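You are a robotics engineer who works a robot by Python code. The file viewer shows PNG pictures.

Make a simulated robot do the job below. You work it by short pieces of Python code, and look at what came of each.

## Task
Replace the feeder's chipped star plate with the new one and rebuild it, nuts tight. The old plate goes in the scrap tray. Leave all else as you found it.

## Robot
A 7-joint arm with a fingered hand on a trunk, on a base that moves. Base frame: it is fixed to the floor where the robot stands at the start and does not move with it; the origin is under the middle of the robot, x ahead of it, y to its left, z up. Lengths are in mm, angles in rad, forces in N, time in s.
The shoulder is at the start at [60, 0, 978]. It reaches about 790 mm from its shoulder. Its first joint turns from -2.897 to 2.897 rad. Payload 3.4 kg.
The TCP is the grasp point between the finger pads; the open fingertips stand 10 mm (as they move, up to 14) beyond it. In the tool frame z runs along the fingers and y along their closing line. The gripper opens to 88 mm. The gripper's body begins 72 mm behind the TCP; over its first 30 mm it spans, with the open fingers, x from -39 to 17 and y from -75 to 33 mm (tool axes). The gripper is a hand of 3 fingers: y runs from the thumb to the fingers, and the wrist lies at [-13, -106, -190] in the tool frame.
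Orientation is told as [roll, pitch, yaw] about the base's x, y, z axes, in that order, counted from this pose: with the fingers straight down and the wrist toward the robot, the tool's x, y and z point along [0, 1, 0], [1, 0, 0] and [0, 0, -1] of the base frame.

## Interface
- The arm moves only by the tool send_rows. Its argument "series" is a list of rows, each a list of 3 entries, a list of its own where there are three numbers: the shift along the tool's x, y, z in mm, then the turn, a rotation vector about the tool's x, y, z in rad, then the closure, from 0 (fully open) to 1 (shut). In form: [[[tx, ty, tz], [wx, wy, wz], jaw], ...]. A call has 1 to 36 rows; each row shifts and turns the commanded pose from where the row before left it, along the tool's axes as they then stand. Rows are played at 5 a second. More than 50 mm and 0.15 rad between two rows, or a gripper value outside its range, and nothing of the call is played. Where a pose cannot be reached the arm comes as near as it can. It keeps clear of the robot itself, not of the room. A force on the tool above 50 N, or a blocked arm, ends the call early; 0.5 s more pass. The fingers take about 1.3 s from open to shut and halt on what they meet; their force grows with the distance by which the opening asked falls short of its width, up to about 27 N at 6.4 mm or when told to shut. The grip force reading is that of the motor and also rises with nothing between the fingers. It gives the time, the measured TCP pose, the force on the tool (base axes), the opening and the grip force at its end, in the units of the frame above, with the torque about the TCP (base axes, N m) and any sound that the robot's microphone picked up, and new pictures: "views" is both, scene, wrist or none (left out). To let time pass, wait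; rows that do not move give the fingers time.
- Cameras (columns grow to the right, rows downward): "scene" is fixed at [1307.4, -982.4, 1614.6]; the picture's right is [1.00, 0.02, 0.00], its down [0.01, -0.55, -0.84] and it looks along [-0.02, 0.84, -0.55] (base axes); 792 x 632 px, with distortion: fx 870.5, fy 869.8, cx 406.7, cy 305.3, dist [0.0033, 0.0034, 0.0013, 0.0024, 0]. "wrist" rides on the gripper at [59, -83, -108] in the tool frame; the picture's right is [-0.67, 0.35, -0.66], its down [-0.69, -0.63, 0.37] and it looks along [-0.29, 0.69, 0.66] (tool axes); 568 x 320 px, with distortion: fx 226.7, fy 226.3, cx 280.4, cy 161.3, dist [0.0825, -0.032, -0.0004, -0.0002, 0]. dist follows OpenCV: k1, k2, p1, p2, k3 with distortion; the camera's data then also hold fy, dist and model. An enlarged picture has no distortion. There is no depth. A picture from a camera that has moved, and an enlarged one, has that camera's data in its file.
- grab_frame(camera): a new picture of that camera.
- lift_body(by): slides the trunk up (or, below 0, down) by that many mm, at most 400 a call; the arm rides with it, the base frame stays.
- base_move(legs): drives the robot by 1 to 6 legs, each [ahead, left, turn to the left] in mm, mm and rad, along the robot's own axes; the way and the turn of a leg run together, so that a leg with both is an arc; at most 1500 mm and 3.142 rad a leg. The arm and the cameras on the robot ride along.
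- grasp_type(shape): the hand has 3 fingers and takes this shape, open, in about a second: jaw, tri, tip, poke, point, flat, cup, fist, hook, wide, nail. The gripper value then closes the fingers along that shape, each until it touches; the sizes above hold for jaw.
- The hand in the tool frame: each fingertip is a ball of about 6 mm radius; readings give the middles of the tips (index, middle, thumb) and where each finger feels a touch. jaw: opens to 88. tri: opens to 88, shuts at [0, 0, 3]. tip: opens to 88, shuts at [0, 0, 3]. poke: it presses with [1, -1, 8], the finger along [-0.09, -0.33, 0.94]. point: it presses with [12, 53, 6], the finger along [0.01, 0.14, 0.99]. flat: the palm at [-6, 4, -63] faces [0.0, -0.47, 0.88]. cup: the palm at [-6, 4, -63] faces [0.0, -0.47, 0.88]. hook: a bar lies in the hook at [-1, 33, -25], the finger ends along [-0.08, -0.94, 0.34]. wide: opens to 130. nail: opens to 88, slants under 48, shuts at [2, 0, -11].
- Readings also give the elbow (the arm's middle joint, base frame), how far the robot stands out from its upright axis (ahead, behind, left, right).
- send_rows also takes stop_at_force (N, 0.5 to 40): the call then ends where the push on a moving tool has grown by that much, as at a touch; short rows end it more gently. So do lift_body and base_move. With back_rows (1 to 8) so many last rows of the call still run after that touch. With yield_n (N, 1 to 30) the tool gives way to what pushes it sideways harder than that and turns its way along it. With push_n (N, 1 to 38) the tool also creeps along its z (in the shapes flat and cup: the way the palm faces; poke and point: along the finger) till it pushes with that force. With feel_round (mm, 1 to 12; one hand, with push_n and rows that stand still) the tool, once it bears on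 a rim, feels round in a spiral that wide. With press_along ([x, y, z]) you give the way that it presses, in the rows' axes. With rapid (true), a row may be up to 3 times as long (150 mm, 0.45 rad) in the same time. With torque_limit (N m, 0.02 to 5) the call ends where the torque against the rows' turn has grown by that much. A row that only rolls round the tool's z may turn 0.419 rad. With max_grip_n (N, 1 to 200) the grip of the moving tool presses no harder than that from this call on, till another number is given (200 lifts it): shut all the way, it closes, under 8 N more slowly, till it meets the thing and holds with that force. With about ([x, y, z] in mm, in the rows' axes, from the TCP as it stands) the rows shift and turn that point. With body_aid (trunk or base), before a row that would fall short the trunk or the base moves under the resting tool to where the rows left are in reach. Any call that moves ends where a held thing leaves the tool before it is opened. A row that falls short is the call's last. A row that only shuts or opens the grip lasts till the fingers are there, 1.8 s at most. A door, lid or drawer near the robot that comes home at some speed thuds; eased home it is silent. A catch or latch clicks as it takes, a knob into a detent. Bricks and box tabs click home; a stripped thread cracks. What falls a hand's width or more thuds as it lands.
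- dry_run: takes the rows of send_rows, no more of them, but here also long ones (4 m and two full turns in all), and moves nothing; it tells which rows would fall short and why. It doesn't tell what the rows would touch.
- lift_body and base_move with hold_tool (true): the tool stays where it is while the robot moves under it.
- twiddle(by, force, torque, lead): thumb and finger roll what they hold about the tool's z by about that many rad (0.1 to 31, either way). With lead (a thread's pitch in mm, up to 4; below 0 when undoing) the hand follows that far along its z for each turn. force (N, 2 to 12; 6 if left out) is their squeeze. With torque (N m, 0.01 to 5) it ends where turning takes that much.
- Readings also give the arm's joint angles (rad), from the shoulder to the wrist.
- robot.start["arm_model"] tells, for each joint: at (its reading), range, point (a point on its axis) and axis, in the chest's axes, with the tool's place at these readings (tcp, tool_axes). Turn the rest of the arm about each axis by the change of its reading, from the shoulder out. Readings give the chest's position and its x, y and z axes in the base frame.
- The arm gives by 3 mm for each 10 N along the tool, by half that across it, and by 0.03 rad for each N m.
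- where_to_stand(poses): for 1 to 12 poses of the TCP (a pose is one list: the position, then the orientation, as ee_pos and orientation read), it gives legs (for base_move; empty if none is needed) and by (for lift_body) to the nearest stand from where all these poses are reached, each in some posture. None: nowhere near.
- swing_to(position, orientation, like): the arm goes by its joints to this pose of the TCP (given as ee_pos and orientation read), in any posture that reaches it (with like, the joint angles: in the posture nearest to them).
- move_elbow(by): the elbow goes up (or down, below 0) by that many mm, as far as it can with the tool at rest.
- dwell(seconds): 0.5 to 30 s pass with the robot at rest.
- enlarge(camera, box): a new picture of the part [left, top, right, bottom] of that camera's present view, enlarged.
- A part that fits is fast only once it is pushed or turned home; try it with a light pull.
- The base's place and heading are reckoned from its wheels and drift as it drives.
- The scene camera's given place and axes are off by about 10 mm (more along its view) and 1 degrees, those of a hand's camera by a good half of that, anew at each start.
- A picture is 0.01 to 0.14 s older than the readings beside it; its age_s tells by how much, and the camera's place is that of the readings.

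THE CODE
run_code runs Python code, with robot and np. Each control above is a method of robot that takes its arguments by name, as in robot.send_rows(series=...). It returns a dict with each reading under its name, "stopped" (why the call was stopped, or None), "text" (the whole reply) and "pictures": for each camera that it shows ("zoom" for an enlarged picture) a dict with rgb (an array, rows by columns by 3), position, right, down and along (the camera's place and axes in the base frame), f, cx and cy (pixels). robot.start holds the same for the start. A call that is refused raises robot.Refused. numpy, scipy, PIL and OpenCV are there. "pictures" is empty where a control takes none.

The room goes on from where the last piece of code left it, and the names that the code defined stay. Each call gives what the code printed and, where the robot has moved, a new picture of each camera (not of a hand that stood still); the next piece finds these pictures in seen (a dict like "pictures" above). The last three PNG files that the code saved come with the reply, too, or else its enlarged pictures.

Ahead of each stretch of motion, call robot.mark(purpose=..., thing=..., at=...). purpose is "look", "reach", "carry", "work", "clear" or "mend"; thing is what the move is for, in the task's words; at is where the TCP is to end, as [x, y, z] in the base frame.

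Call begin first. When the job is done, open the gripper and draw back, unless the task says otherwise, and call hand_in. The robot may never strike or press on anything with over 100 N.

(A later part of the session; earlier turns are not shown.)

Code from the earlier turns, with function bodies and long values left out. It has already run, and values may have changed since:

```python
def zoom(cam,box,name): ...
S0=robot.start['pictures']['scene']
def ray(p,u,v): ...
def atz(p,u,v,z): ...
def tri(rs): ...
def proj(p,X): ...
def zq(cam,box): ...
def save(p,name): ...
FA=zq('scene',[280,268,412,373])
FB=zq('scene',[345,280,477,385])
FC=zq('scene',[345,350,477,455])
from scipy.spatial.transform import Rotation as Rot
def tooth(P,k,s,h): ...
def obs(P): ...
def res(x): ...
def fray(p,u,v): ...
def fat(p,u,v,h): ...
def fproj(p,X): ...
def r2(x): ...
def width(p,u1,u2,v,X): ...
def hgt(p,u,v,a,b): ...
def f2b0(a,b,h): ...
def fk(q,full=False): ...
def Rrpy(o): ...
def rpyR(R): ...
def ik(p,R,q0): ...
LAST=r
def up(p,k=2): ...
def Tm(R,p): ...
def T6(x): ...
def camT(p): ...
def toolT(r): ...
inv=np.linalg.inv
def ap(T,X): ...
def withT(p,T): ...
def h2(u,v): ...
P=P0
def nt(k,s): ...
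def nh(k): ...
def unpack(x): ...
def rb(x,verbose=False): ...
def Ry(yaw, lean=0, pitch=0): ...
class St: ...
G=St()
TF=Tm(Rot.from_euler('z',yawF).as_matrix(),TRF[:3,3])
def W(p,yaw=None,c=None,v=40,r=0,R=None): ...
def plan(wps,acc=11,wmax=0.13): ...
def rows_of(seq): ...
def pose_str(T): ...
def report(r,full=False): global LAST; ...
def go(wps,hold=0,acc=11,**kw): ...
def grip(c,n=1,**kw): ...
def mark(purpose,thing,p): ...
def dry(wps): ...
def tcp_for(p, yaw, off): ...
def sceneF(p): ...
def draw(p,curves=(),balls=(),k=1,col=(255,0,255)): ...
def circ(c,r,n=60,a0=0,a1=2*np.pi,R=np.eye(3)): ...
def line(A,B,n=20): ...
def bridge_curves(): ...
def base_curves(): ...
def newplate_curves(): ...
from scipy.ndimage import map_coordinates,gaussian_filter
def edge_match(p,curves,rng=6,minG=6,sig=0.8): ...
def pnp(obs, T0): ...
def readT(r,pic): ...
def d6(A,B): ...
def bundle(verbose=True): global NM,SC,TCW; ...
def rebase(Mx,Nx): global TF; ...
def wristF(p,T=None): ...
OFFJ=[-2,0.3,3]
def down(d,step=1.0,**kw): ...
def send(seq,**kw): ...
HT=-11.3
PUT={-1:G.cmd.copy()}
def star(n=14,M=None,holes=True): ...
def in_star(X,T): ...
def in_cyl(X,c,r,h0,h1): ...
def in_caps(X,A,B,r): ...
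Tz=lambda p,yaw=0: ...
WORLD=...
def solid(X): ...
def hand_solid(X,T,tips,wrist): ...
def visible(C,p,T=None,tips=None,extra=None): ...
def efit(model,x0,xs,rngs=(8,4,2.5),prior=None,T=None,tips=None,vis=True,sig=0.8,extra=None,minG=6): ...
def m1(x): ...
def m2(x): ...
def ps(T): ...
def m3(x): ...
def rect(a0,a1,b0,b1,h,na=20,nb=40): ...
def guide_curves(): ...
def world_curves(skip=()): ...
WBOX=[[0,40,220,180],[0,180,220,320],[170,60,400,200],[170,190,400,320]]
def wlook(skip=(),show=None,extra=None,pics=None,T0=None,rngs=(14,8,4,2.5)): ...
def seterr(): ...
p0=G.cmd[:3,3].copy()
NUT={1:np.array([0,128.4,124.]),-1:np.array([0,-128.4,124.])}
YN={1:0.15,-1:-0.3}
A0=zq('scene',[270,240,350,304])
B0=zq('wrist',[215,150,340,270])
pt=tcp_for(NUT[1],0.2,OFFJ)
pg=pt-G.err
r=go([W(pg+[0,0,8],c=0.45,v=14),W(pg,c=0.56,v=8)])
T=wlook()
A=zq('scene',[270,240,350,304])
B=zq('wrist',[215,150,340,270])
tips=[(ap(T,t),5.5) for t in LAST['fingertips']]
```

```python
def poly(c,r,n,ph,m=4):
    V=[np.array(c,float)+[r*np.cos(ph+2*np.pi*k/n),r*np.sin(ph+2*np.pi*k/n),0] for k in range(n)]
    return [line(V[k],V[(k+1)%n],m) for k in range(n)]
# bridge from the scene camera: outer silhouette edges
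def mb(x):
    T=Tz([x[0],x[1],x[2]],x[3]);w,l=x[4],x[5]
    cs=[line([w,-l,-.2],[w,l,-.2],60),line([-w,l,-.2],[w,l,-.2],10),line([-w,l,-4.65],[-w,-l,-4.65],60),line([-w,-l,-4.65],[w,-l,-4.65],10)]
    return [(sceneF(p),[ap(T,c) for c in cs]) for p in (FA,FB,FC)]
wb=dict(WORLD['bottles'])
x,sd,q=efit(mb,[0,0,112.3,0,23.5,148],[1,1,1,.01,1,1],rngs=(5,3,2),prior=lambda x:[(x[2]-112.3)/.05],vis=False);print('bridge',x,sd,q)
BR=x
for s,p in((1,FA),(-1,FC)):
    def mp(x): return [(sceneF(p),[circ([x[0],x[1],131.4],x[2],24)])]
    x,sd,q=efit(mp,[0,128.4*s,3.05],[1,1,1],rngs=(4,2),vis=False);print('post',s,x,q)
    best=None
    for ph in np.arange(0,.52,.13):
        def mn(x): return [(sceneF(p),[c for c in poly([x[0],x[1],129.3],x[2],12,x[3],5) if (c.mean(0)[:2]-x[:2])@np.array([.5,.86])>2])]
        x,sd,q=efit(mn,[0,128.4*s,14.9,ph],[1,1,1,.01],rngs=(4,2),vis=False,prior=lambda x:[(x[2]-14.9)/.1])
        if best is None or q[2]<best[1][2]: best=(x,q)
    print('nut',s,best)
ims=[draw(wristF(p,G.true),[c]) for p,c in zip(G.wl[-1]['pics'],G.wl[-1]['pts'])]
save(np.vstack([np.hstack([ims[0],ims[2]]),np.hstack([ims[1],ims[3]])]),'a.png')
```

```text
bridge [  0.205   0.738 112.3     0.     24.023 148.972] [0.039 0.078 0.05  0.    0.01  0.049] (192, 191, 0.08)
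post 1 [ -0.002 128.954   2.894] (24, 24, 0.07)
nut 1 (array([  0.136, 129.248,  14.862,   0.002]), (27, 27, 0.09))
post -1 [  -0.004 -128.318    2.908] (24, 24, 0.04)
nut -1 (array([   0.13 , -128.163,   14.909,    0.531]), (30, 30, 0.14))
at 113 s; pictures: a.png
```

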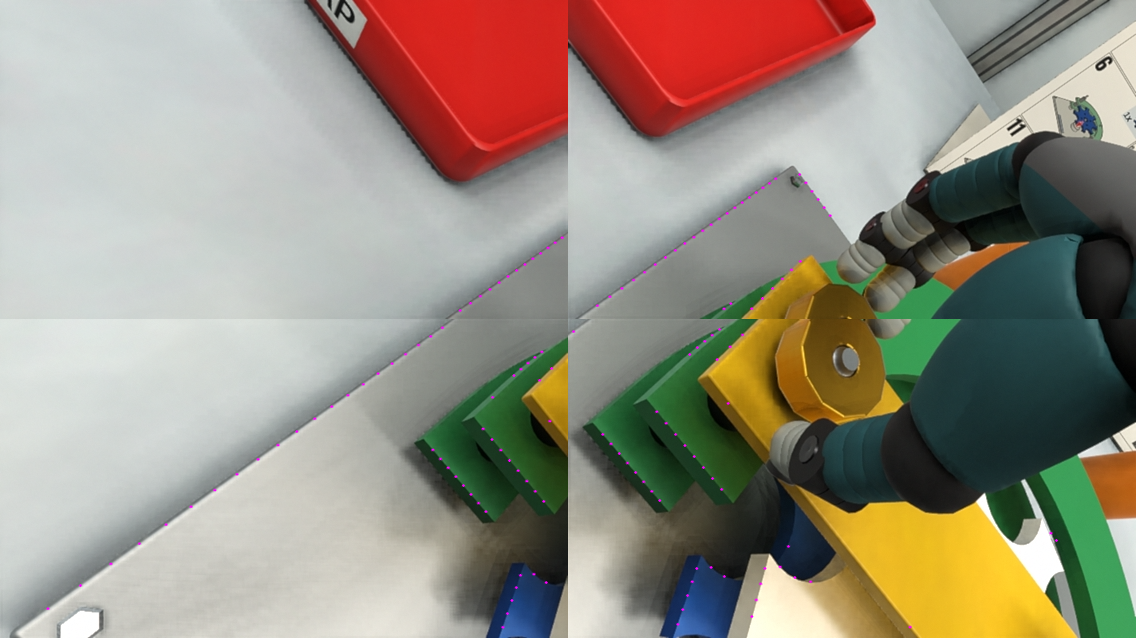

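```python
ZL=zq('scene',[220,320,352,425]);ZR=zq('scene',[440,340,572,445]);ZF=zq('scene',[290,420,422,525])
def mbase(x):
    af,ab,bl,br=x[:4]
    cs=[line([ab,br,-.3],[ab,bl,-.3],120),line([ab,bl,-.3],[af,bl,-.3],120)]
    return [(sceneF(p),cs) for p in (ZL,ZR)]
x,sd,q=efit(mbase,[-117.4,168.2,177.1,-177.1],[1]*4,rngs=(8,4,2),prior=lambda x:[x[0]+117.4,x[3]+177.1]);print('base',x,q)
save(draw(sceneF(ZL),[G.fitpts[0]]),'b.png');save(draw(sceneF(ZF),rect(-118.4,x[1],-x[2],x[2],-.3,60,60)+rect(-118.4,x[1],-x[2],x[2],HT,60,60)),'c.png')
BASE=(-118.4,x[1],-x[2]+.6,x[2])
P['brw']=24.0;P['brl']=149.0;WORLD['bridge']=Tz([0.1,0.4,112.3]);POST={1:np.array([0,128.9]),-1:np.array([0,-128.3])}
NUTPH={1:0.0,-1:0.0}
def sil(cs,p,T,zc):
    return cs
def world_curves(skip=(),cam=None):
    cs=guide_curves()
    a0,a1,b0,b1=BASE;rc=rect(a0,a1,b0,b1,-0.3,40,50);nrm=np.array([[-1,0,0],[0,-1,0],[1,0,0],[0,1,0]])
    cs+=[c for c,n in zip(rc,nrm) if (cam-c.mean(0))@n<0]
    if 'bridge' not in skip:
        Tb=WORLD['bridge']
        for c,n in zip(rect(-P['brw'],P['brw'],-P['brl'],P['brl'],-.2,12,70),nrm):
            far=(ap(inv(Tb),cam)-c.mean(0))@n<0;cs.append(ap(Tb,c if far else c+[0,0,-4.45]))
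    for s in(1,-1): cs.append(circ([*POST[s],131.4],2.9,12))
    for k,T in WORLD['plates'].items():
        if k not in skip: cs+=[ap(T,c) for c in star(12)]
    return cs
OB=Rot.from_rotvec([-0.003,-0.004,0]).as_matrix()
def wlook(skip=(),show=None,extra=None,pics=None,T0=None,more=()):
    pics=pics or [zq('wrist',b) for b in WBOX];tips=LAST['fingertips']
    A_,B_=readT(LAST,pics[0])
    if T0 is None:
        T0=G.cmd.copy();T0[:3,3]=(G.cmd[:3,3]+A_[:3,3]+B_[:3,3])/3+G.err*0.85;T0[:3,:3]=OB@A_[:3,:3]
    cs=world_curves(skip,(T0@TCW)[:3,3])+list(more)
    # coarse search over shifts on a gradient score
    C=np.concatenate(cs);Cv=C[visible(C,wristF(pics[0],T0),T0,tips,extra)]
    gm=[]
    for p in pics:
        im=gaussian_filter(p['rgb'].astype(float),(1,1,0));g=np.sqrt((np.gradient(im,axis=0)**2+np.gradient(im,axis=1)**2).sum(2));gm.append(gaussian_filter(np.minimum(g,15),1.2))
    def score(d):
        T=T0.copy();T[:3,3]+=d;s=0
        for p,g in zip(pics,gm):
            pp=wristF(p,T);X=Cv[(Cv-pp['position'])@pp['along']>10];uv=proj(pp,X);s+=map_coordinates(g,[uv[:,1],uv[:,0]],order=1,cval=3).sum()
        return s
    gs=np.arange(-3,3.1,.75);D=np.array(np.meshgrid(gs,gs,gs)).reshape(3,-1).T;d=D[np.argmax([score(d) for d in D])]
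    T1=T0.copy();T1[:3,3]+=d
    mod=lambda x:[(wristF(p,T1@T6(x)),cs) for p in pics]
    x,sd,q=efit(mod,np.zeros(6),[1,1,1,.005,.005,.005],rngs=(5,3,2.5),prior=lambda x:np.r_[x[:3]/1.,x[3:]/.0008],T=T0,tips=tips,extra=extra)
    T=T1@T6(x);G.true=T;G.wp=pics
    print('TRUE',pose_str(T),'true-cmd',d6(T,G.cmd).round(3),'| true-read',d6(T,A_)[:3].round(1),d6(T,B_)[:3].round(1),'sd',sd[:3].round(2),q,'coarse',d)
    G.wl.append(dict(cmd=G.cmd.copy(),true=T,read=(A_,B_),pics=pics,Ms=G.Ms,pts=G.fitpts,q=LAST['joint angles'],F=LAST['ft_force']))
    if show:
        ims=[draw(wristF(p,T),[c]) for p,c in zip(pics,G.fitpts)];hh=min(i.shape[0] for i in ims);ims=[i[:hh] for i in ims]
        save(np.vstack([np.hstack([ims[0],ims[2]]),np.hstack([ims[1],ims[3]])]),show)
    return T
T=wlook(show='a.png',more=poly([0.1,129,129.2],14.87,12,0,3))
```

```text
base [-117.4    169.416  179.46  -177.1  ] (53, 53, 0.1)
TRUE [ -1.4 129.1 128.2] rpy [-0.004 -0.005  0.205] true-cmd [ 0.831 -5.007 -0.274 -0.003 -0.006  0.005] | true-read [ 1.8 -2.9 -0.6] [ 0.5 -2.9 -0.4] sd [0.05 0.06 0.11] (146, 116, 0.29) coarse [-0.75  0.    1.5 ]
at 113 s; pictures: b.png, c.png, a.png
```

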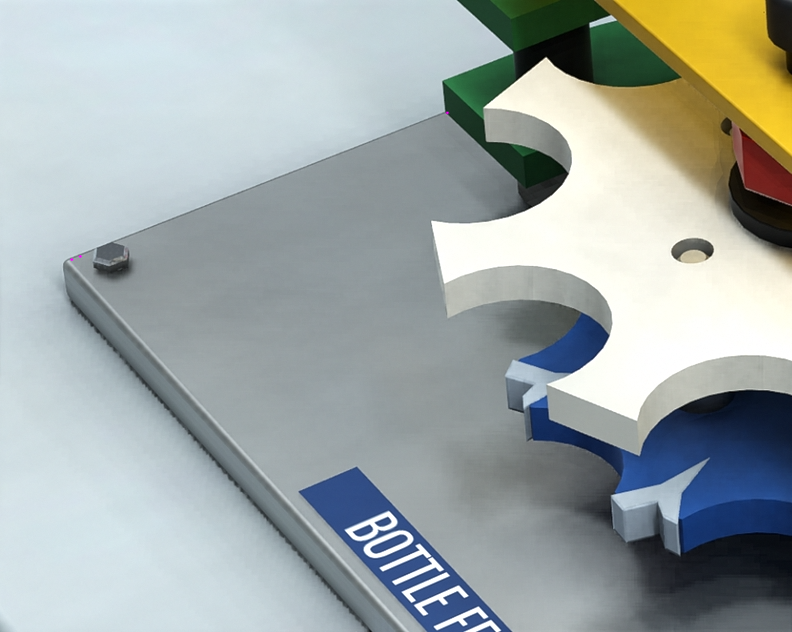

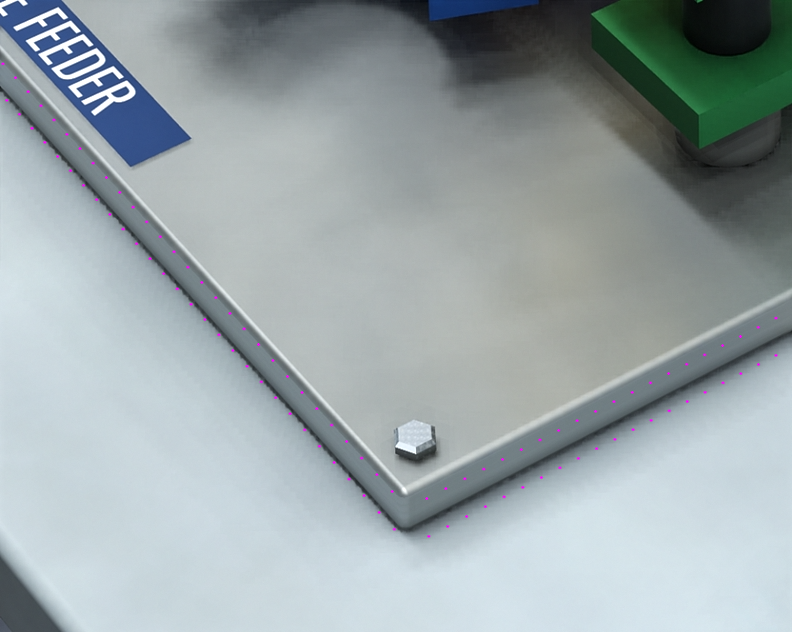

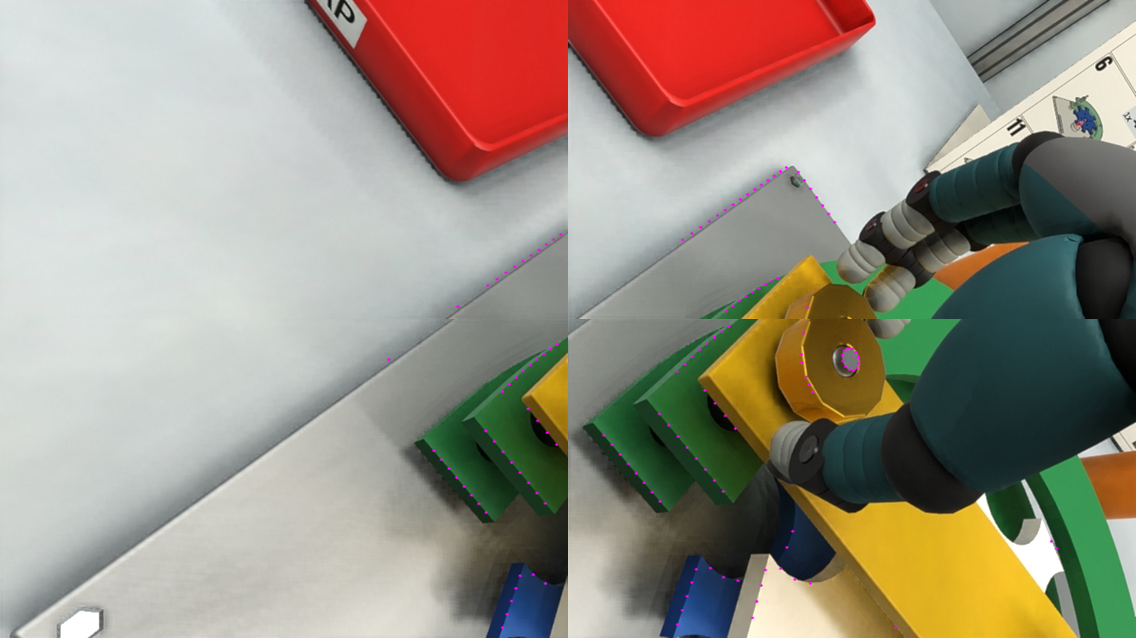

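```python
BASE=(-118.4,167.9,-177.4,178.0)
_wc=world_curves
def world_curves(skip=(),cam=None):
    cs=guide_curves()
    a0,a1,b0,b1=BASE;rc=rect(a0,a1,b0,b1,1.5,40,50);nrm=np.array([[-1,0,0],[0,-1,0],[1,0,0],[0,1,0]])
    cs+=[c for c,n in zip(rc,nrm) if (cam-c.mean(0))@n<0]
    if 'bridge' not in skip:
        Tb=WORLD['bridge']
        for c,n in zip(rect(-P['brw'],P['brw'],-P['brl'],P['brl'],-.2,12,70),nrm):
            far=(ap(inv(Tb),cam)-c.mean(0))@n<0;cs.append(ap(Tb,c if far else c+[0,0,-4.45]))
    for s in(1,-1): cs.append(circ([*POST[s],131.4],2.9,12))
    for k,T in WORLD['plates'].items():
        if k not in skip: cs+=[ap(T,c) for c in star(12)]
    return cs
HT=-9.6
T=wlook(more=poly([0.1,129,129.2],14.87,12,0,3));seterr()
NUT={s:np.array([*POST[s],124.]) for s in(1,-1)}
def turn_seq(ang,off,dz=0,step=0.13,c=None):
    """turn about the vertical through the tool point off"""
    n=max(1,int(np.ceil(abs(ang)/step))+1);T0=G.cmd.copy();piv=ap(T0,off);seq=[]
    w=np.ones(n);
    if n>2: w[0]=w[-1]=.5
    for f in np.cumsum(w)/w.sum():
        Rz=Rot.from_euler('z',ang*f).as_matrix();seq.append((Tm(Rz@T0[:3,:3],piv+Rz@(T0[:3,3]-piv)+[0,0,dz*f]),G.c if c is None else c))
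    return seq
pg=tcp_for(NUT[1],0.2,OFFJ)-G.err
r=go([W(pg,v=5)]);r=grip(1.0)
mark('work','left brass nut',pg)
r=send(turn_seq(0.35,OFFJ,step=0.08))
A=zq('scene',[270,240,350,304]);B=zq('wrist',[215,150,340,270]);save(A,'a.png');save(up(B),'b.png')
```

```text
TRUE [ -2.1 130.2 129.7] rpy [-0.006 -0.005  0.203] true-cmd [ 0.209 -3.941  1.216 -0.005 -0.006  0.003] | true-read [ 1.1 -1.9  0.9] [-0.1 -1.9  1.1] sd [0.05 0.07 0.13] (167, 146, 0.19) coarse [-0.75  0.    1.5 ]
t 113.5 | cmd [ -0.9 134.7 125.8] rpy [0.  0.  0.2] | read [  0.8 132.9 124.8] rpy [-0.002 -0.001  0.203] | F [ 0.2  0.5 -0.3] M [ 0.   -0.01  0.04] | w 37.7 gf 0.0 | stop None
    fingertips: [[4.3, 25.2, 3.0], [-9.0, 25.3, 2.3], [0.1, -25.8, 2.9]] ; joint angles: [0.531, -0.29, 0.648, 2.21, 0.443, 0.552, -0.398] ; joints allow a turn about the tool's z of: [2.793, -2.967] ; trunk travel left (down, up): [-452.0, 138.0]
t 114.9 | cmd [ -0.9 134.7 125.8] rpy [0.  0.  0.2] | read [  0.5 133.  124.4] rpy [-0.002 -0.003  0.203] | F [-1.1 -0.5 -0.5] M [-0.01  0.02  0.08] | w 20.9 gf 27.2 | stop None
    mean force: [-0.19, 0.21, 0.09] ; fingertips: [[5.2, 14.3, 3.4], [-10.6, 13.9, 3.1], [-0.7, -19.3, 2.1]] ; touch: [[3.4, 12.0, 3.3], [-7.4, 10.8, 2.3], [0.1, -15.9, 1.9]] ; joint angles: [0.529, -0.29, 0.648, 2.21, 0.445, 0.552, -0.4] ; joints allow a turn about the tool's z of: [2.793, -2.967] ; trunk travel left (down, up): [-452.0, 138.0]
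t 116.5 | cmd [ -1.5 134.4 125.8] rpy [0.   0.   0.55] | read [  1.5 130.9 125. ] rpy [-0.003 -0.001  0.54 ] | F [ 4.3 -3.9 -0.8] M [-0.01 -0.   -0.22] | w 16.9 gf 27.4 | stop None
    fingertips: [[7.8, 14.4, 2.7], [-9.0, 12.2, 2.3], [3.9, -18.9, 1.8]] ; touch: [[7.7, 12.0, 3.2], [-6.6, 8.4, 2.8], [4.3, -14.7, 2.1]] ; joint angles: [0.384, -0.19, 0.428, 2.161, 0.644, 0.67, -0.937] ; joints allow a turn about the tool's z of: [0.873, -2.618] ; trunk travel left (down, up): [-452.0, 138.0]
at 117 s; pictures: scene, wrist, a.png, b.png
```

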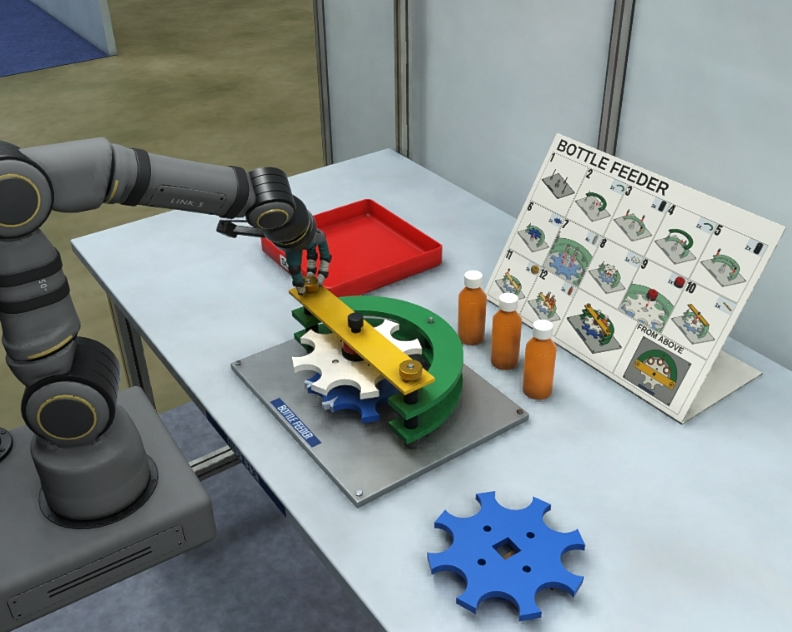

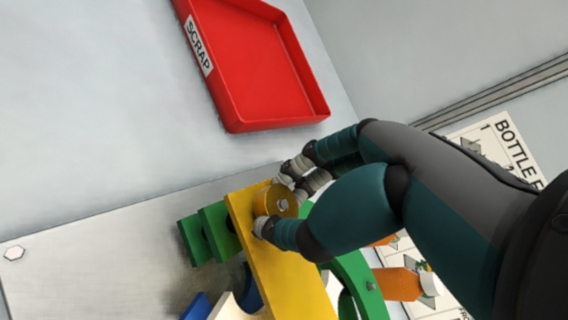

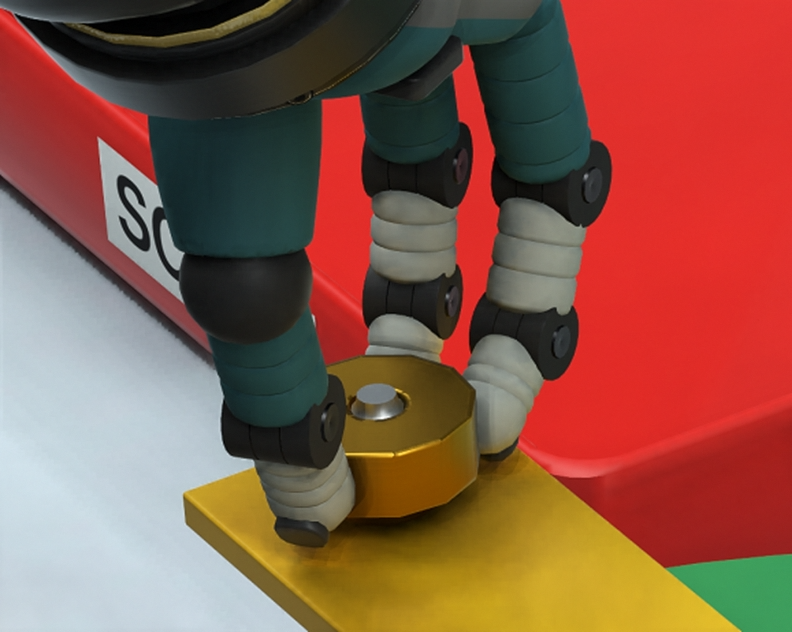

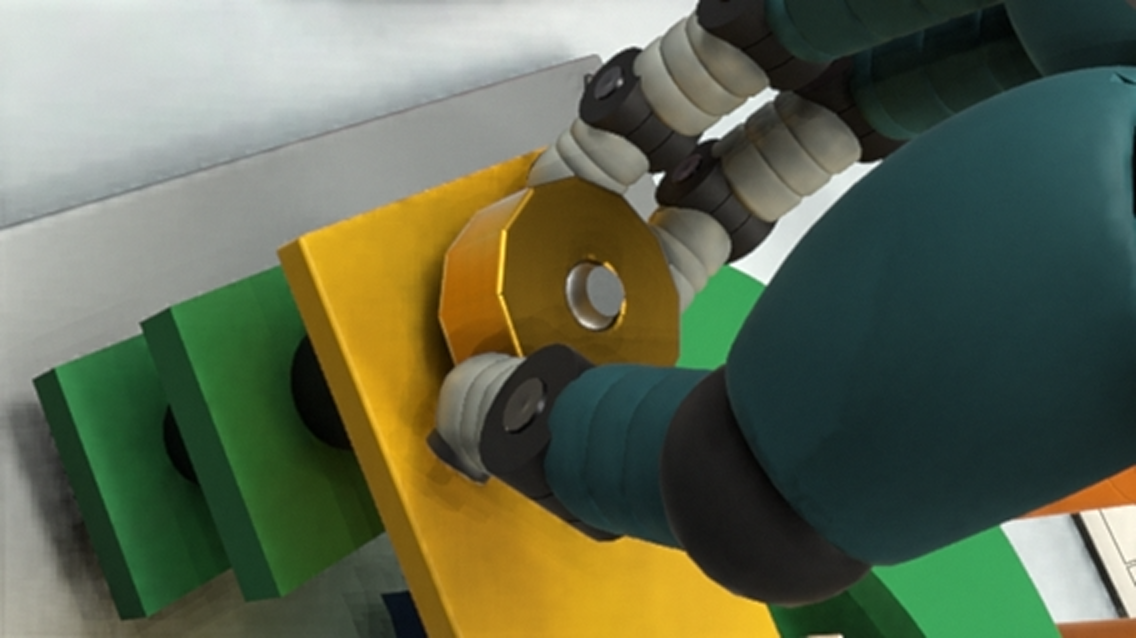

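```python
def nutphase(s,h,p=None,ph0=None,r=14.87,n=12,c=None):
    p=p or zq('scene',boxat([*POST[s],h],60));c=c if c is not None else POST[s];best=None
    for ph in np.arange(0,2*np.pi/n-1e-6,2*np.pi/n/5):
        def mn(x): return [(sceneF(p),poly([c[0]+x[2],c[1]+x[3],x[0]],r,n,x[1],5))]
        try: x,sd,q=efit(mn,[h,ph,0,0],[1,.01,1,1],rngs=(6,3),vis=False,prior=lambda x:[x[2]/.1,x[3]/.1])
        except Exception: continue
        if best is None or q[1]>best[1][1]: best=(x,q)
    return best
def boxat(X,w):
    u,v=proj(sceneF(S0),X)[0];hh=w*632/792
    u=np.clip(u,w/2,792-w/2);v=np.clip(v,hh/2,632-hh/2)
    return [int(u-w/2),int(v-hh/2),int(u+w/2),int(v+hh/2)]
print(nutphase(1,129.2))
r=send(turn_seq(0.35,[-1,-2,3],step=0.08))
print(nutphase(1,129.2))
A=zq('scene',[270,240,350,304]);B=zq('wrist',[215,150,340,270]);save(A,'a.png');save(up(B),'b.png')
```

```text
(array([129.492,   0.169,   0.062,  -0.027]), (37, 33, 0.24))
t 118.1 | cmd [ -2.2 134.7 125.8] rpy [0.  0.  0.9] | read [ -1.7 133.2 125.4] rpy [ 0.003 -0.005  0.899] | F [ 2.   1.2 -0.7] M [-0.   -0.02  0.01] | w 16.2 gf 27.3 | stop None
    fingertips: [[7.4, 12.6, 3.2], [-9.1, 13.6, 2.6], [-3.8, -18.1, 1.4]] ; touch: [[6.4, 11.8, 2.4], [-7.4, 10.4, 2.8], [-2.9, -14.8, 2.3]] ; joint angles: [0.353, -0.073, 0.34, 2.058, 0.733, 0.883, -1.351] ; joints allow a turn about the tool's z of: [1.222, -2.443] ; trunk travel left (down, up): [-452.0, 138.0]
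(array([129.62 ,   0.322,   0.066,  -0.025]), (37, 34, 0.22))
at 118 s; pictures: scene, wrist, a.png, b.png
```

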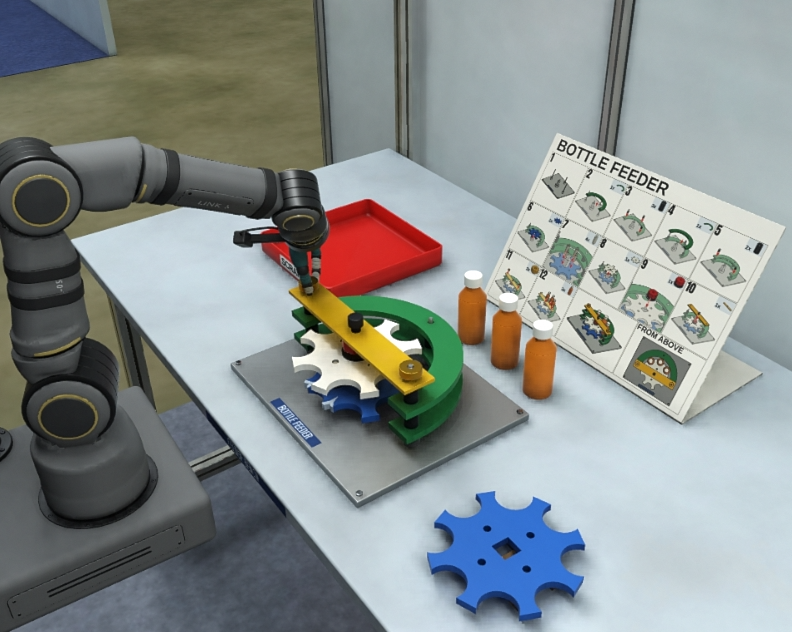

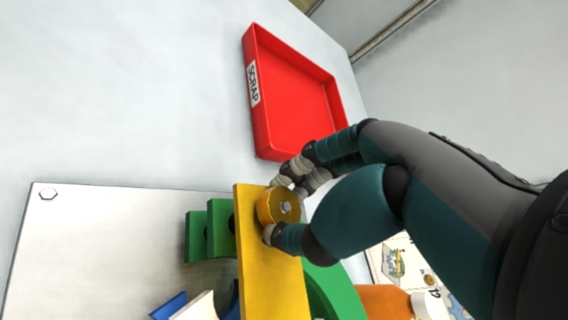

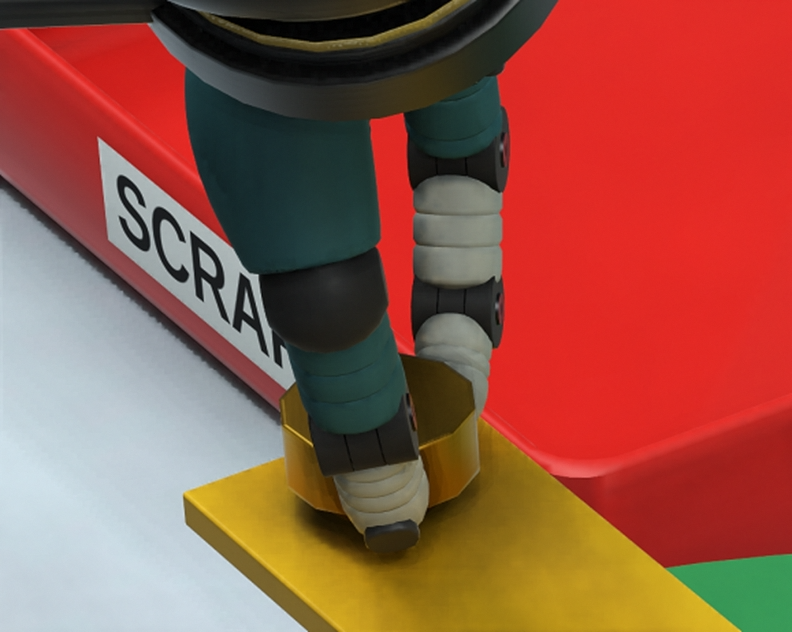

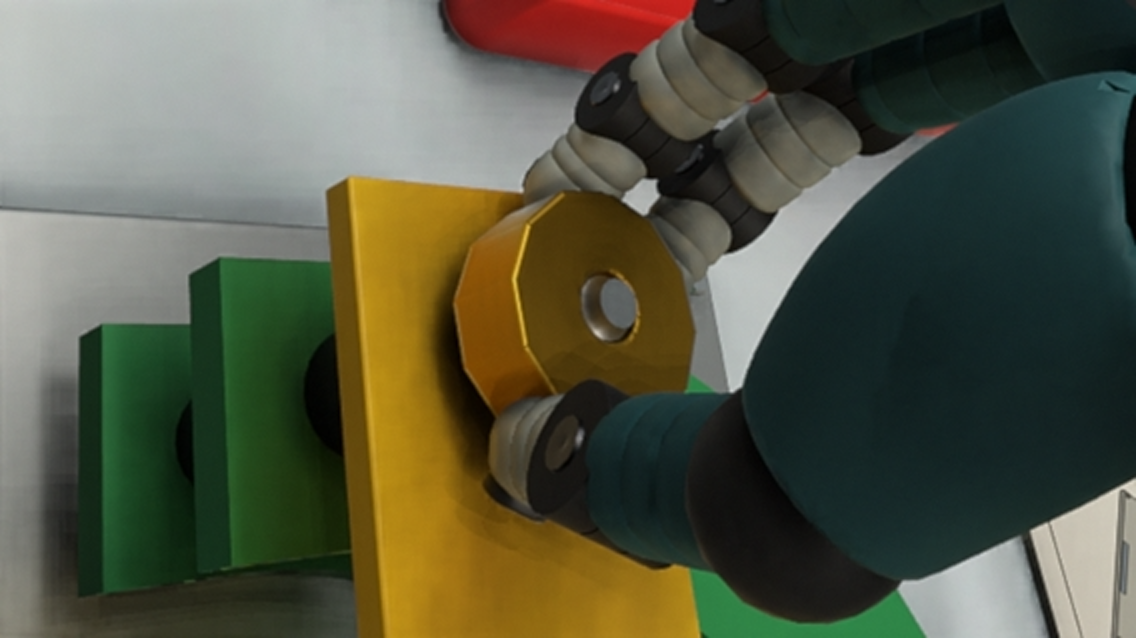

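```python
r=send(turn_seq(1.3,[-1,-2,3],dz=0.5,step=0.14),max_grip_n=10)
print(nutphase(1,129.9))
T=wlook(show='c.png')
A=zq('scene',[270,240,350,304]);B=zq('wrist',[215,150,340,270]);save(A,'a.png');save(up(B),'b.png')
```

```text
t 120.8 | cmd [ -4.7 133.5 126.3] rpy [0.  0.  2.2] | read [ -2.2 133.7 125.6] rpy [-0.004  0.     2.199] | F [2.9 2.4 1.5] M [-0.01  0.02 -0.02] | w 19.1 gf 10.2 | stop None
    fingertips: [[4.6, 15.1, 3.1], [-8.6, 12.6, 3.0], [-0.5, -20.4, 3.4]] ; touch: [[4.0, 11.1, 3.4], [-6.6, 9.3, 3.0], [1.3, -16.1, 2.9]] ; joint angles: [0.311, 0.431, 0.463, 1.468, 0.365, 1.621, -2.142] ; joints allow a turn about the tool's z of: [2.443, -1.222] ; trunk travel left (down, up): [-452.0, 138.0]
(array([129.837,   0.357,   0.072,  -0.024]), (37, 34, 0.3))
TRUE [ -0.8 129.  126.2] rpy [-0.006  0.002  2.197] true-cmd [ 3.857 -4.53  -0.097  0.002 -0.006 -0.003] | true-read [ 1.4 -4.7  0.5] [-0.4 -1.7  0.9] sd [0.04 0.05 0.06] (166, 162, 0.15) coarse [ 1.5  -0.75  0.  ]
at 121 s; pictures: scene, wrist, c.png, a.png, b.png
```

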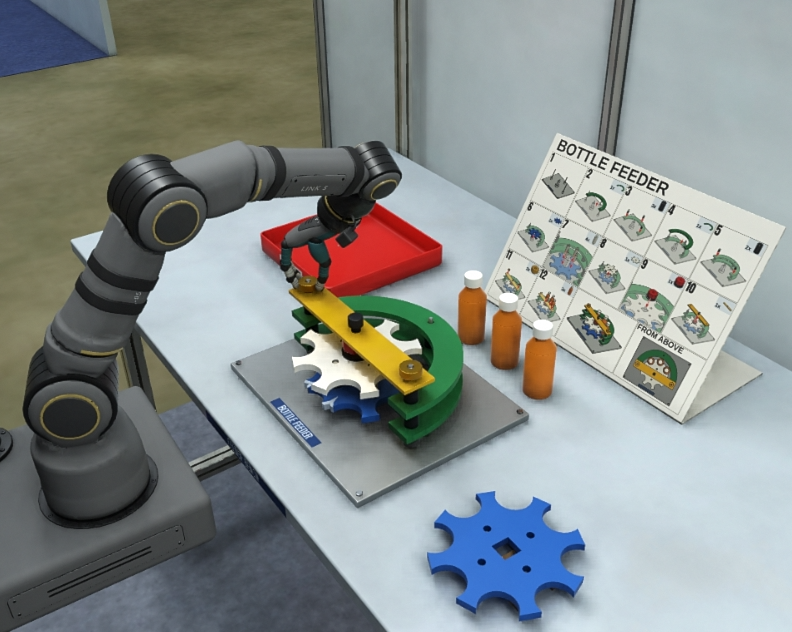

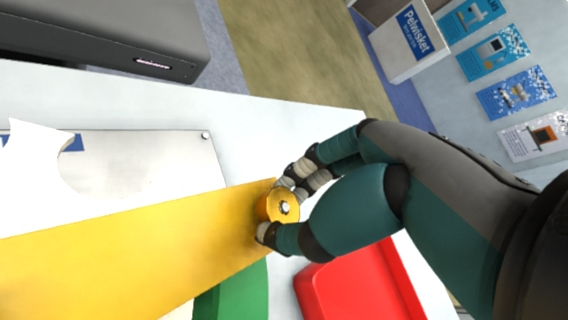

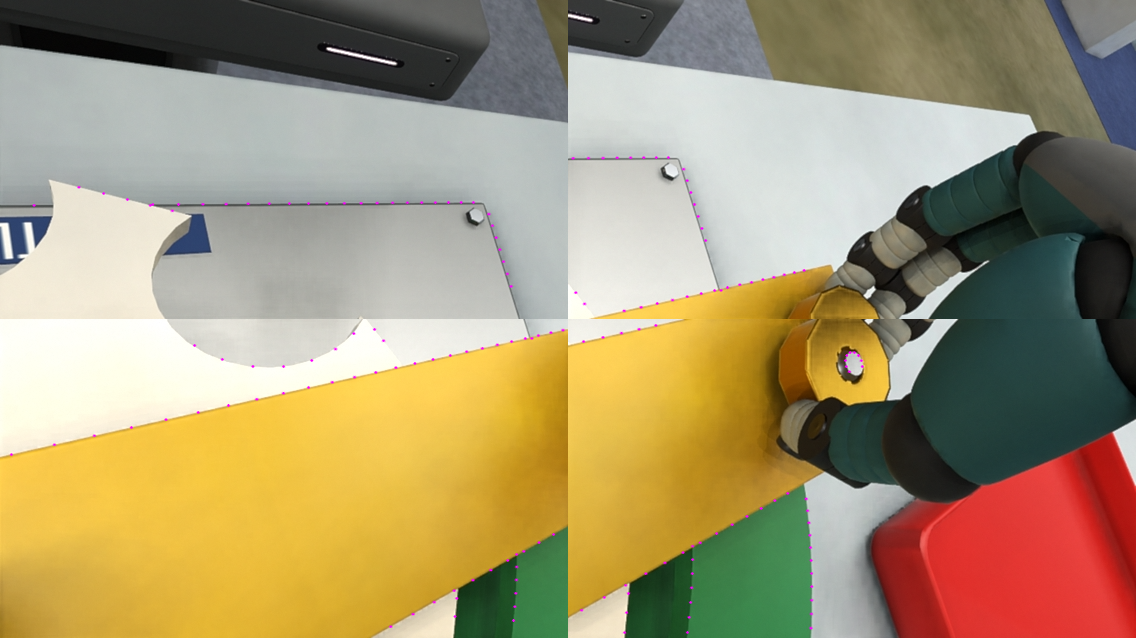

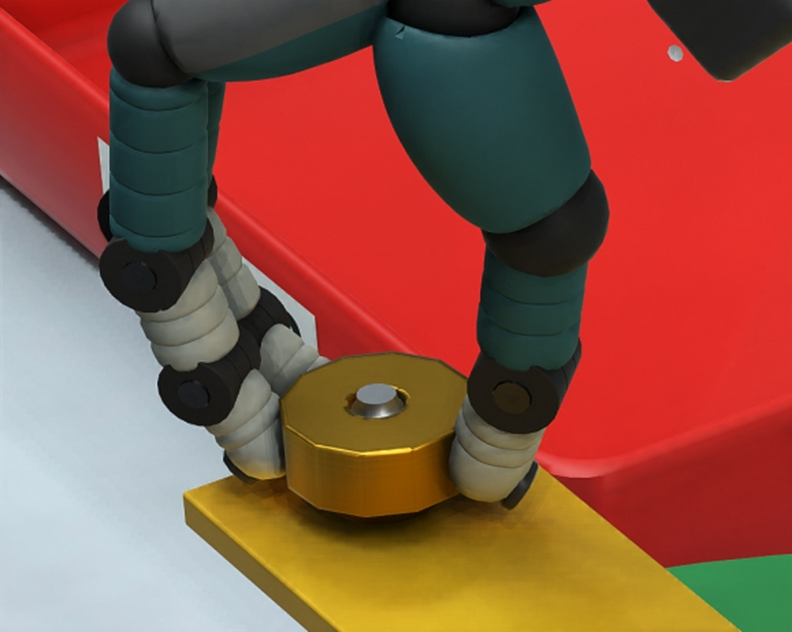

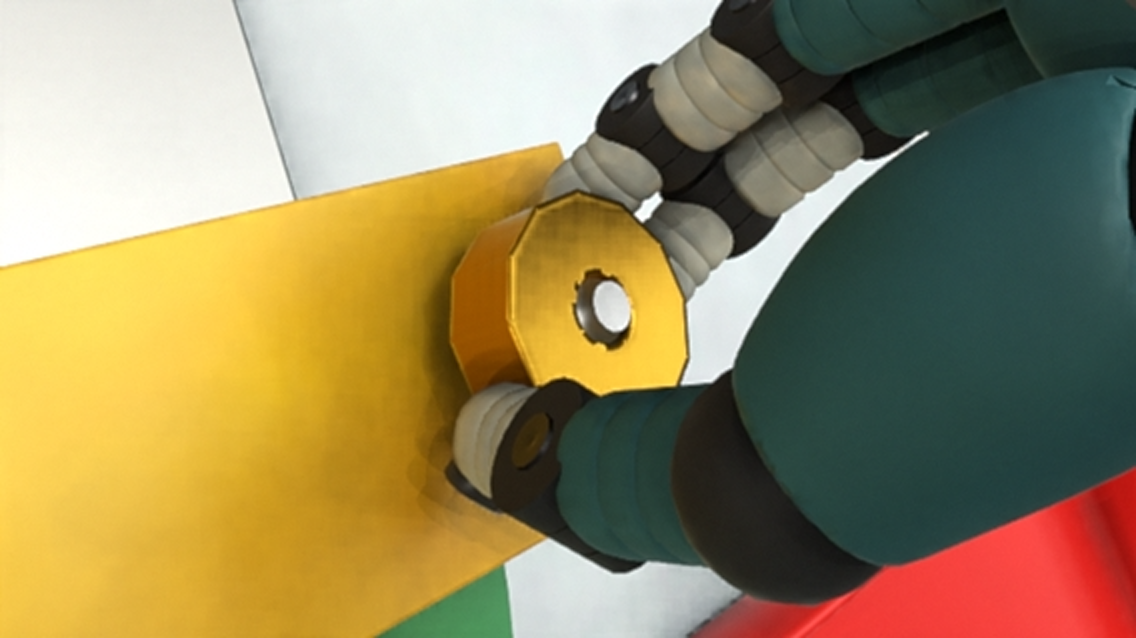

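```python
G.err=np.array([0.5,-3.8,0.0])
r=grip(0.45,max_grip_n=200)
pt=tcp_for([*POST[1],124.5],1.0,[0,0,3.3])
r=go([W(G.cmd[:3,3]+[0,0,10],c=0.35,v=8,r=5),W(pt-G.err+[0,0,18],1.0,c=0.1,v=15)])
r=robot.grasp_type(shape='tip');G.c=0;report(r)
T=wlook();seterr()
r=go([W(pt-G.err+[0,0,6],c=0.48,v=10),W(pt-G.err,c=0.56,v=6)])
T=wlook();print('target',pt)
A=zq('scene',[270,240,350,304]);B=zq('wrist',[215,150,340,270])
tips=[(ap(T,t),5.5) for t in LAST['fingertips']]
save(draw(sceneF(A),[],tips),'a.png');save(draw(wristF(B,T),[circ([*POST[1],129.8],15,24)],tips,2),'b.png')
```

```text
t 123.0 | cmd [ -4.7 133.5 126.3] rpy [0.  0.  2.2] | read [ -2.7 133.3 126.8] rpy [-0.004  0.002  2.2  ] | F [0.1 0.  0.8] M [ 0.   -0.03 -0.02] | w 48.0 gf 0.0 | stop None
    mean force: [0.37, 0.71, -0.27] ; fingertips: [[3.6, 29.5, 4.2], [-8.5, 30.3, 3.5], [-0.1, -30.2, 2.5]] ; joint angles: [0.311, 0.429, 0.463, 1.468, 0.363, 1.623, -2.142] ; joints allow a turn about the tool's z of: [2.443, -1.047] ; trunk travel left (down, up): [-451.0, 139.0]
t 126.2 | cmd [ -0.5 132.7 145.8] rpy [0. 0. 1.] | read [ -0.3 131.2 146. ] rpy [-0.001  0.     0.999] | F [ 0.1 -0.6  0.9] M [-0.    0.01 -0.02] | w 80.0 gf 0.0 | stop None
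    fingertips: [[4.8, 45.0, 3.9], [-10.0, 45.2, 3.1], [-0.1, -46.4, 3.4]] ; joint angles: [0.389, -0.054, 0.363, 1.967, 0.702, 1.002, -1.388] ; joints allow a turn about the tool's z of: [1.222, -1.92] ; trunk travel left (down, up): [-451.0, 139.0]
t 127.1 | cmd [ -0.5 132.7 145.8] rpy [0. 0. 1.] | read [ -0.4 131.3 146. ] rpy [-0.001  0.     1.001] | F [-0.3 -0.1 -0.2] M [ 0.   -0.01  0.  ] | w 77.0 gf 0.0 | stop None
    fingertips: [[0.4, 49.3, 2.1], [-7.4, -2.7, -35.6], [-0.7, -50.6, 0.6]] ; joint angles: [0.389, -0.054, 0.363, 1.967, 0.7, 1.004, -1.389] ; trunk travel left (down, up): [-451.0, 139.0]
TRUE [ -1.9 128.1 148.3] rpy [-0.006 -0.004  1.   ] true-cmd [-1.402 -4.624  2.485 -0.    -0.007 -0.   ] | true-read [-1.5 -3.2  2.2] [-1.7 -2.6  3.1] sd [0.08 0.07 0.13] (161, 136, 0.39) coarse [-1.5  0.   1.5]
t 131.3 | cmd [  1.4 133.5 125.3] rpy [0. 0. 1.] | read [  1.  132.3 125.1] rpy [-0.001  0.     1.001] | F [-0.2 -1.  -0.5] M [ 0.04 -0.   -0.03] | w 32.5 gf 0.1 | stop None
    fingertips: [[0.5, 16.4, 2.1], [-7.9, -2.5, -40.8], [1.2, -21.8, 2.3]] ; touch: [[2.4, 12.7, 2.7], -, [-1.1, -16.8, 1.8]] ; joint angles: [0.382, -0.026, 0.365, 2.005, 0.717, 0.946, -1.429] ; joints allow a turn about the tool's z of: [3.491, -2.094] ; trunk travel left (down, up): [-451.0, 139.0]
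TRUE [  1.2 128.5 125.1] rpy [-0.005 -0.002  0.999] true-cmd [-0.219 -5.034 -0.17  -0.001 -0.005 -0.001] | true-read [ 0.2 -3.8 -0. ] [-0.1 -1.8  0.5] sd [0.05 0.05 0.09] (151, 140, 0.3) coarse [ 0.75  0.75 -1.5 ]
target [  0.  128.9 127.8]
at 131 s; pictures: scene, wrist, a.png, b.png
```

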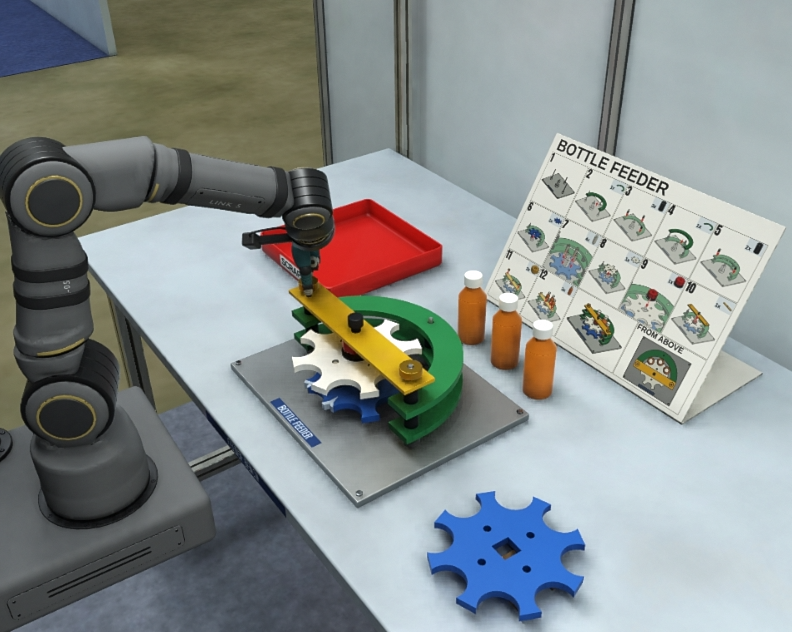

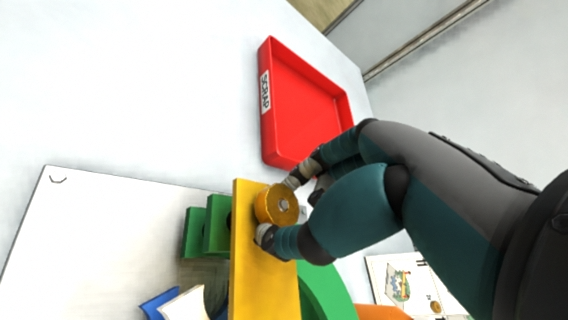

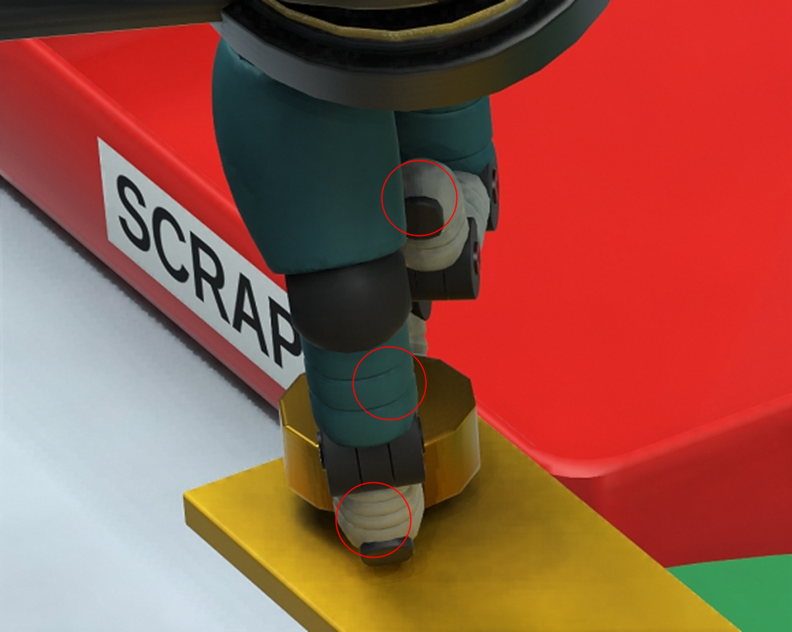

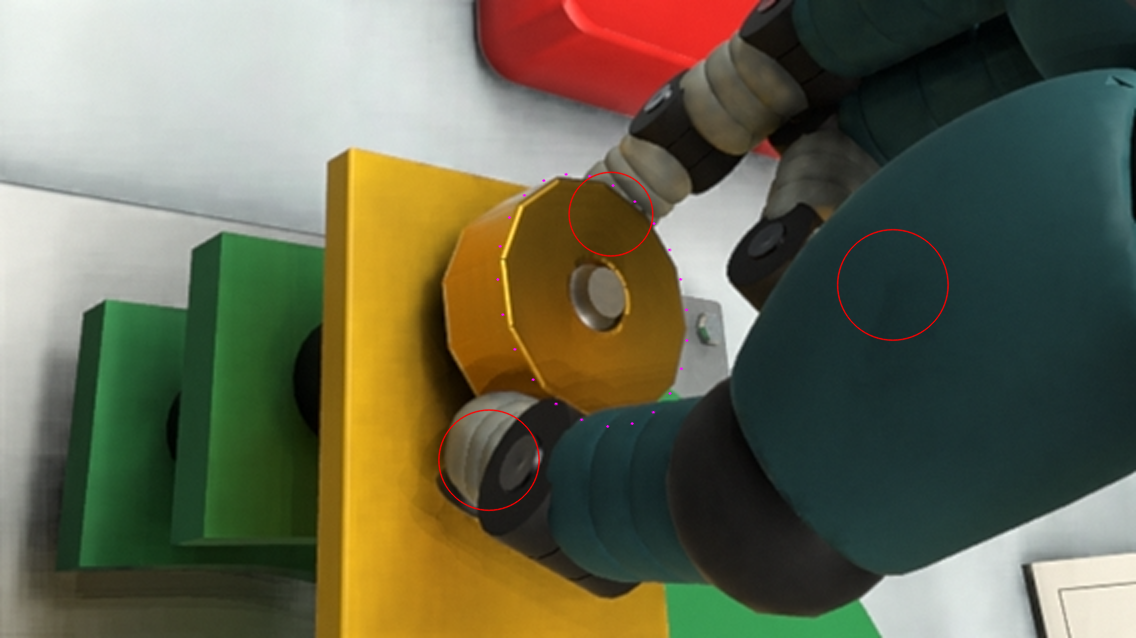

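```python
mark('work','left brass nut',G.cmd[:3,3]+[0,0,3])
r=go([W(G.cmd[:3,3]+G.cmd[:3,:3]@[0,-1.5,-1.8],v=4)])
r=robot.twiddle(by=-6.28,force=5,lead=-1.25);report(r,True)
print(nutphase(1,131.0))
A=zq('scene',[270,240,350,304]);B=zq('wrist',[215,150,340,270]);save(A,'a.png');save(up(B),'b.png')
```

```text
t 132.0 | cmd [  0.6 132.3 127.1] rpy [0. 0. 1.] | read [  1.3 132.3 127. ] rpy [-0.001  0.     1.001] | F [-1.2  0.  -0.6] M [ 0.03  0.01 -0.01] | w 38.9 gf 0.0 | stop None
    fingertips: [[0.9, 26.0, 2.7], [-8.1, -3.4, -38.9], [-0.1, -26.2, 3.3]] ; joint angles: [0.384, -0.026, 0.363, 2.005, 0.717, 0.949, -1.429] ; joints allow a turn about the tool's z of: [3.491, -2.094] ; trunk travel left (down, up): [-451.0, 139.0]
t 169.9 | cmd [  0.6 132.3 127.1] rpy [0. 0. 1.] | read [ -1.4 132.9 129.1] rpy [-0.002  0.001  0.964] | F [0.1 0.9 0.7] M [-0.01 -0.03 -0.02] | w 37.3 gf 0.1 | stop None
    time: 169.9 ; ee_pos: [1119.0, 91.6, 960.3] ; orientation: [-0.002, 0.001, 1.604] ; ft_force: [-0.5, 0.8, 0.7] ; mean force: [-0.08, -0.07, -0.14] ; moment: [0.01, -0.03, -0.02] ; gripper_width: 37.3 ; gripper_force: 0.1 ; shape: tip ; fingertips: [[-0.4, 23.6, 3.1], [-6.9, -2.9, -39.3], [-0.1, -26.2, 3.3]] ; joint angles: [-0.138, -0.052, -0.143, 2.023, 0.686, 0.92, -1.37] ; elbow: [887.2, -182.8, 1238.6] ; trunk travel left (down, up): [-451.0, 139.0] ; robot x, y, heading: [819.9, -225.6, 0.599] ; stands out: [460.0, 277.0, 276.0, 278.0] ; chest position: [818.2, -226.3, 978.4] ; chest axes: [[0.8268, 0.5625, 0.0005], [-0.5625, 0.8268, -0.0006], [-0.0007, 0.0002, 1.0]] ; fingers rolled: -6.283 ; strokes: 4
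(array([131.022,  -0.146,   0.027,  -0.019]), (33, 31, 0.27))
at 170 s; pictures: scene, wrist, a.png, b.png
```

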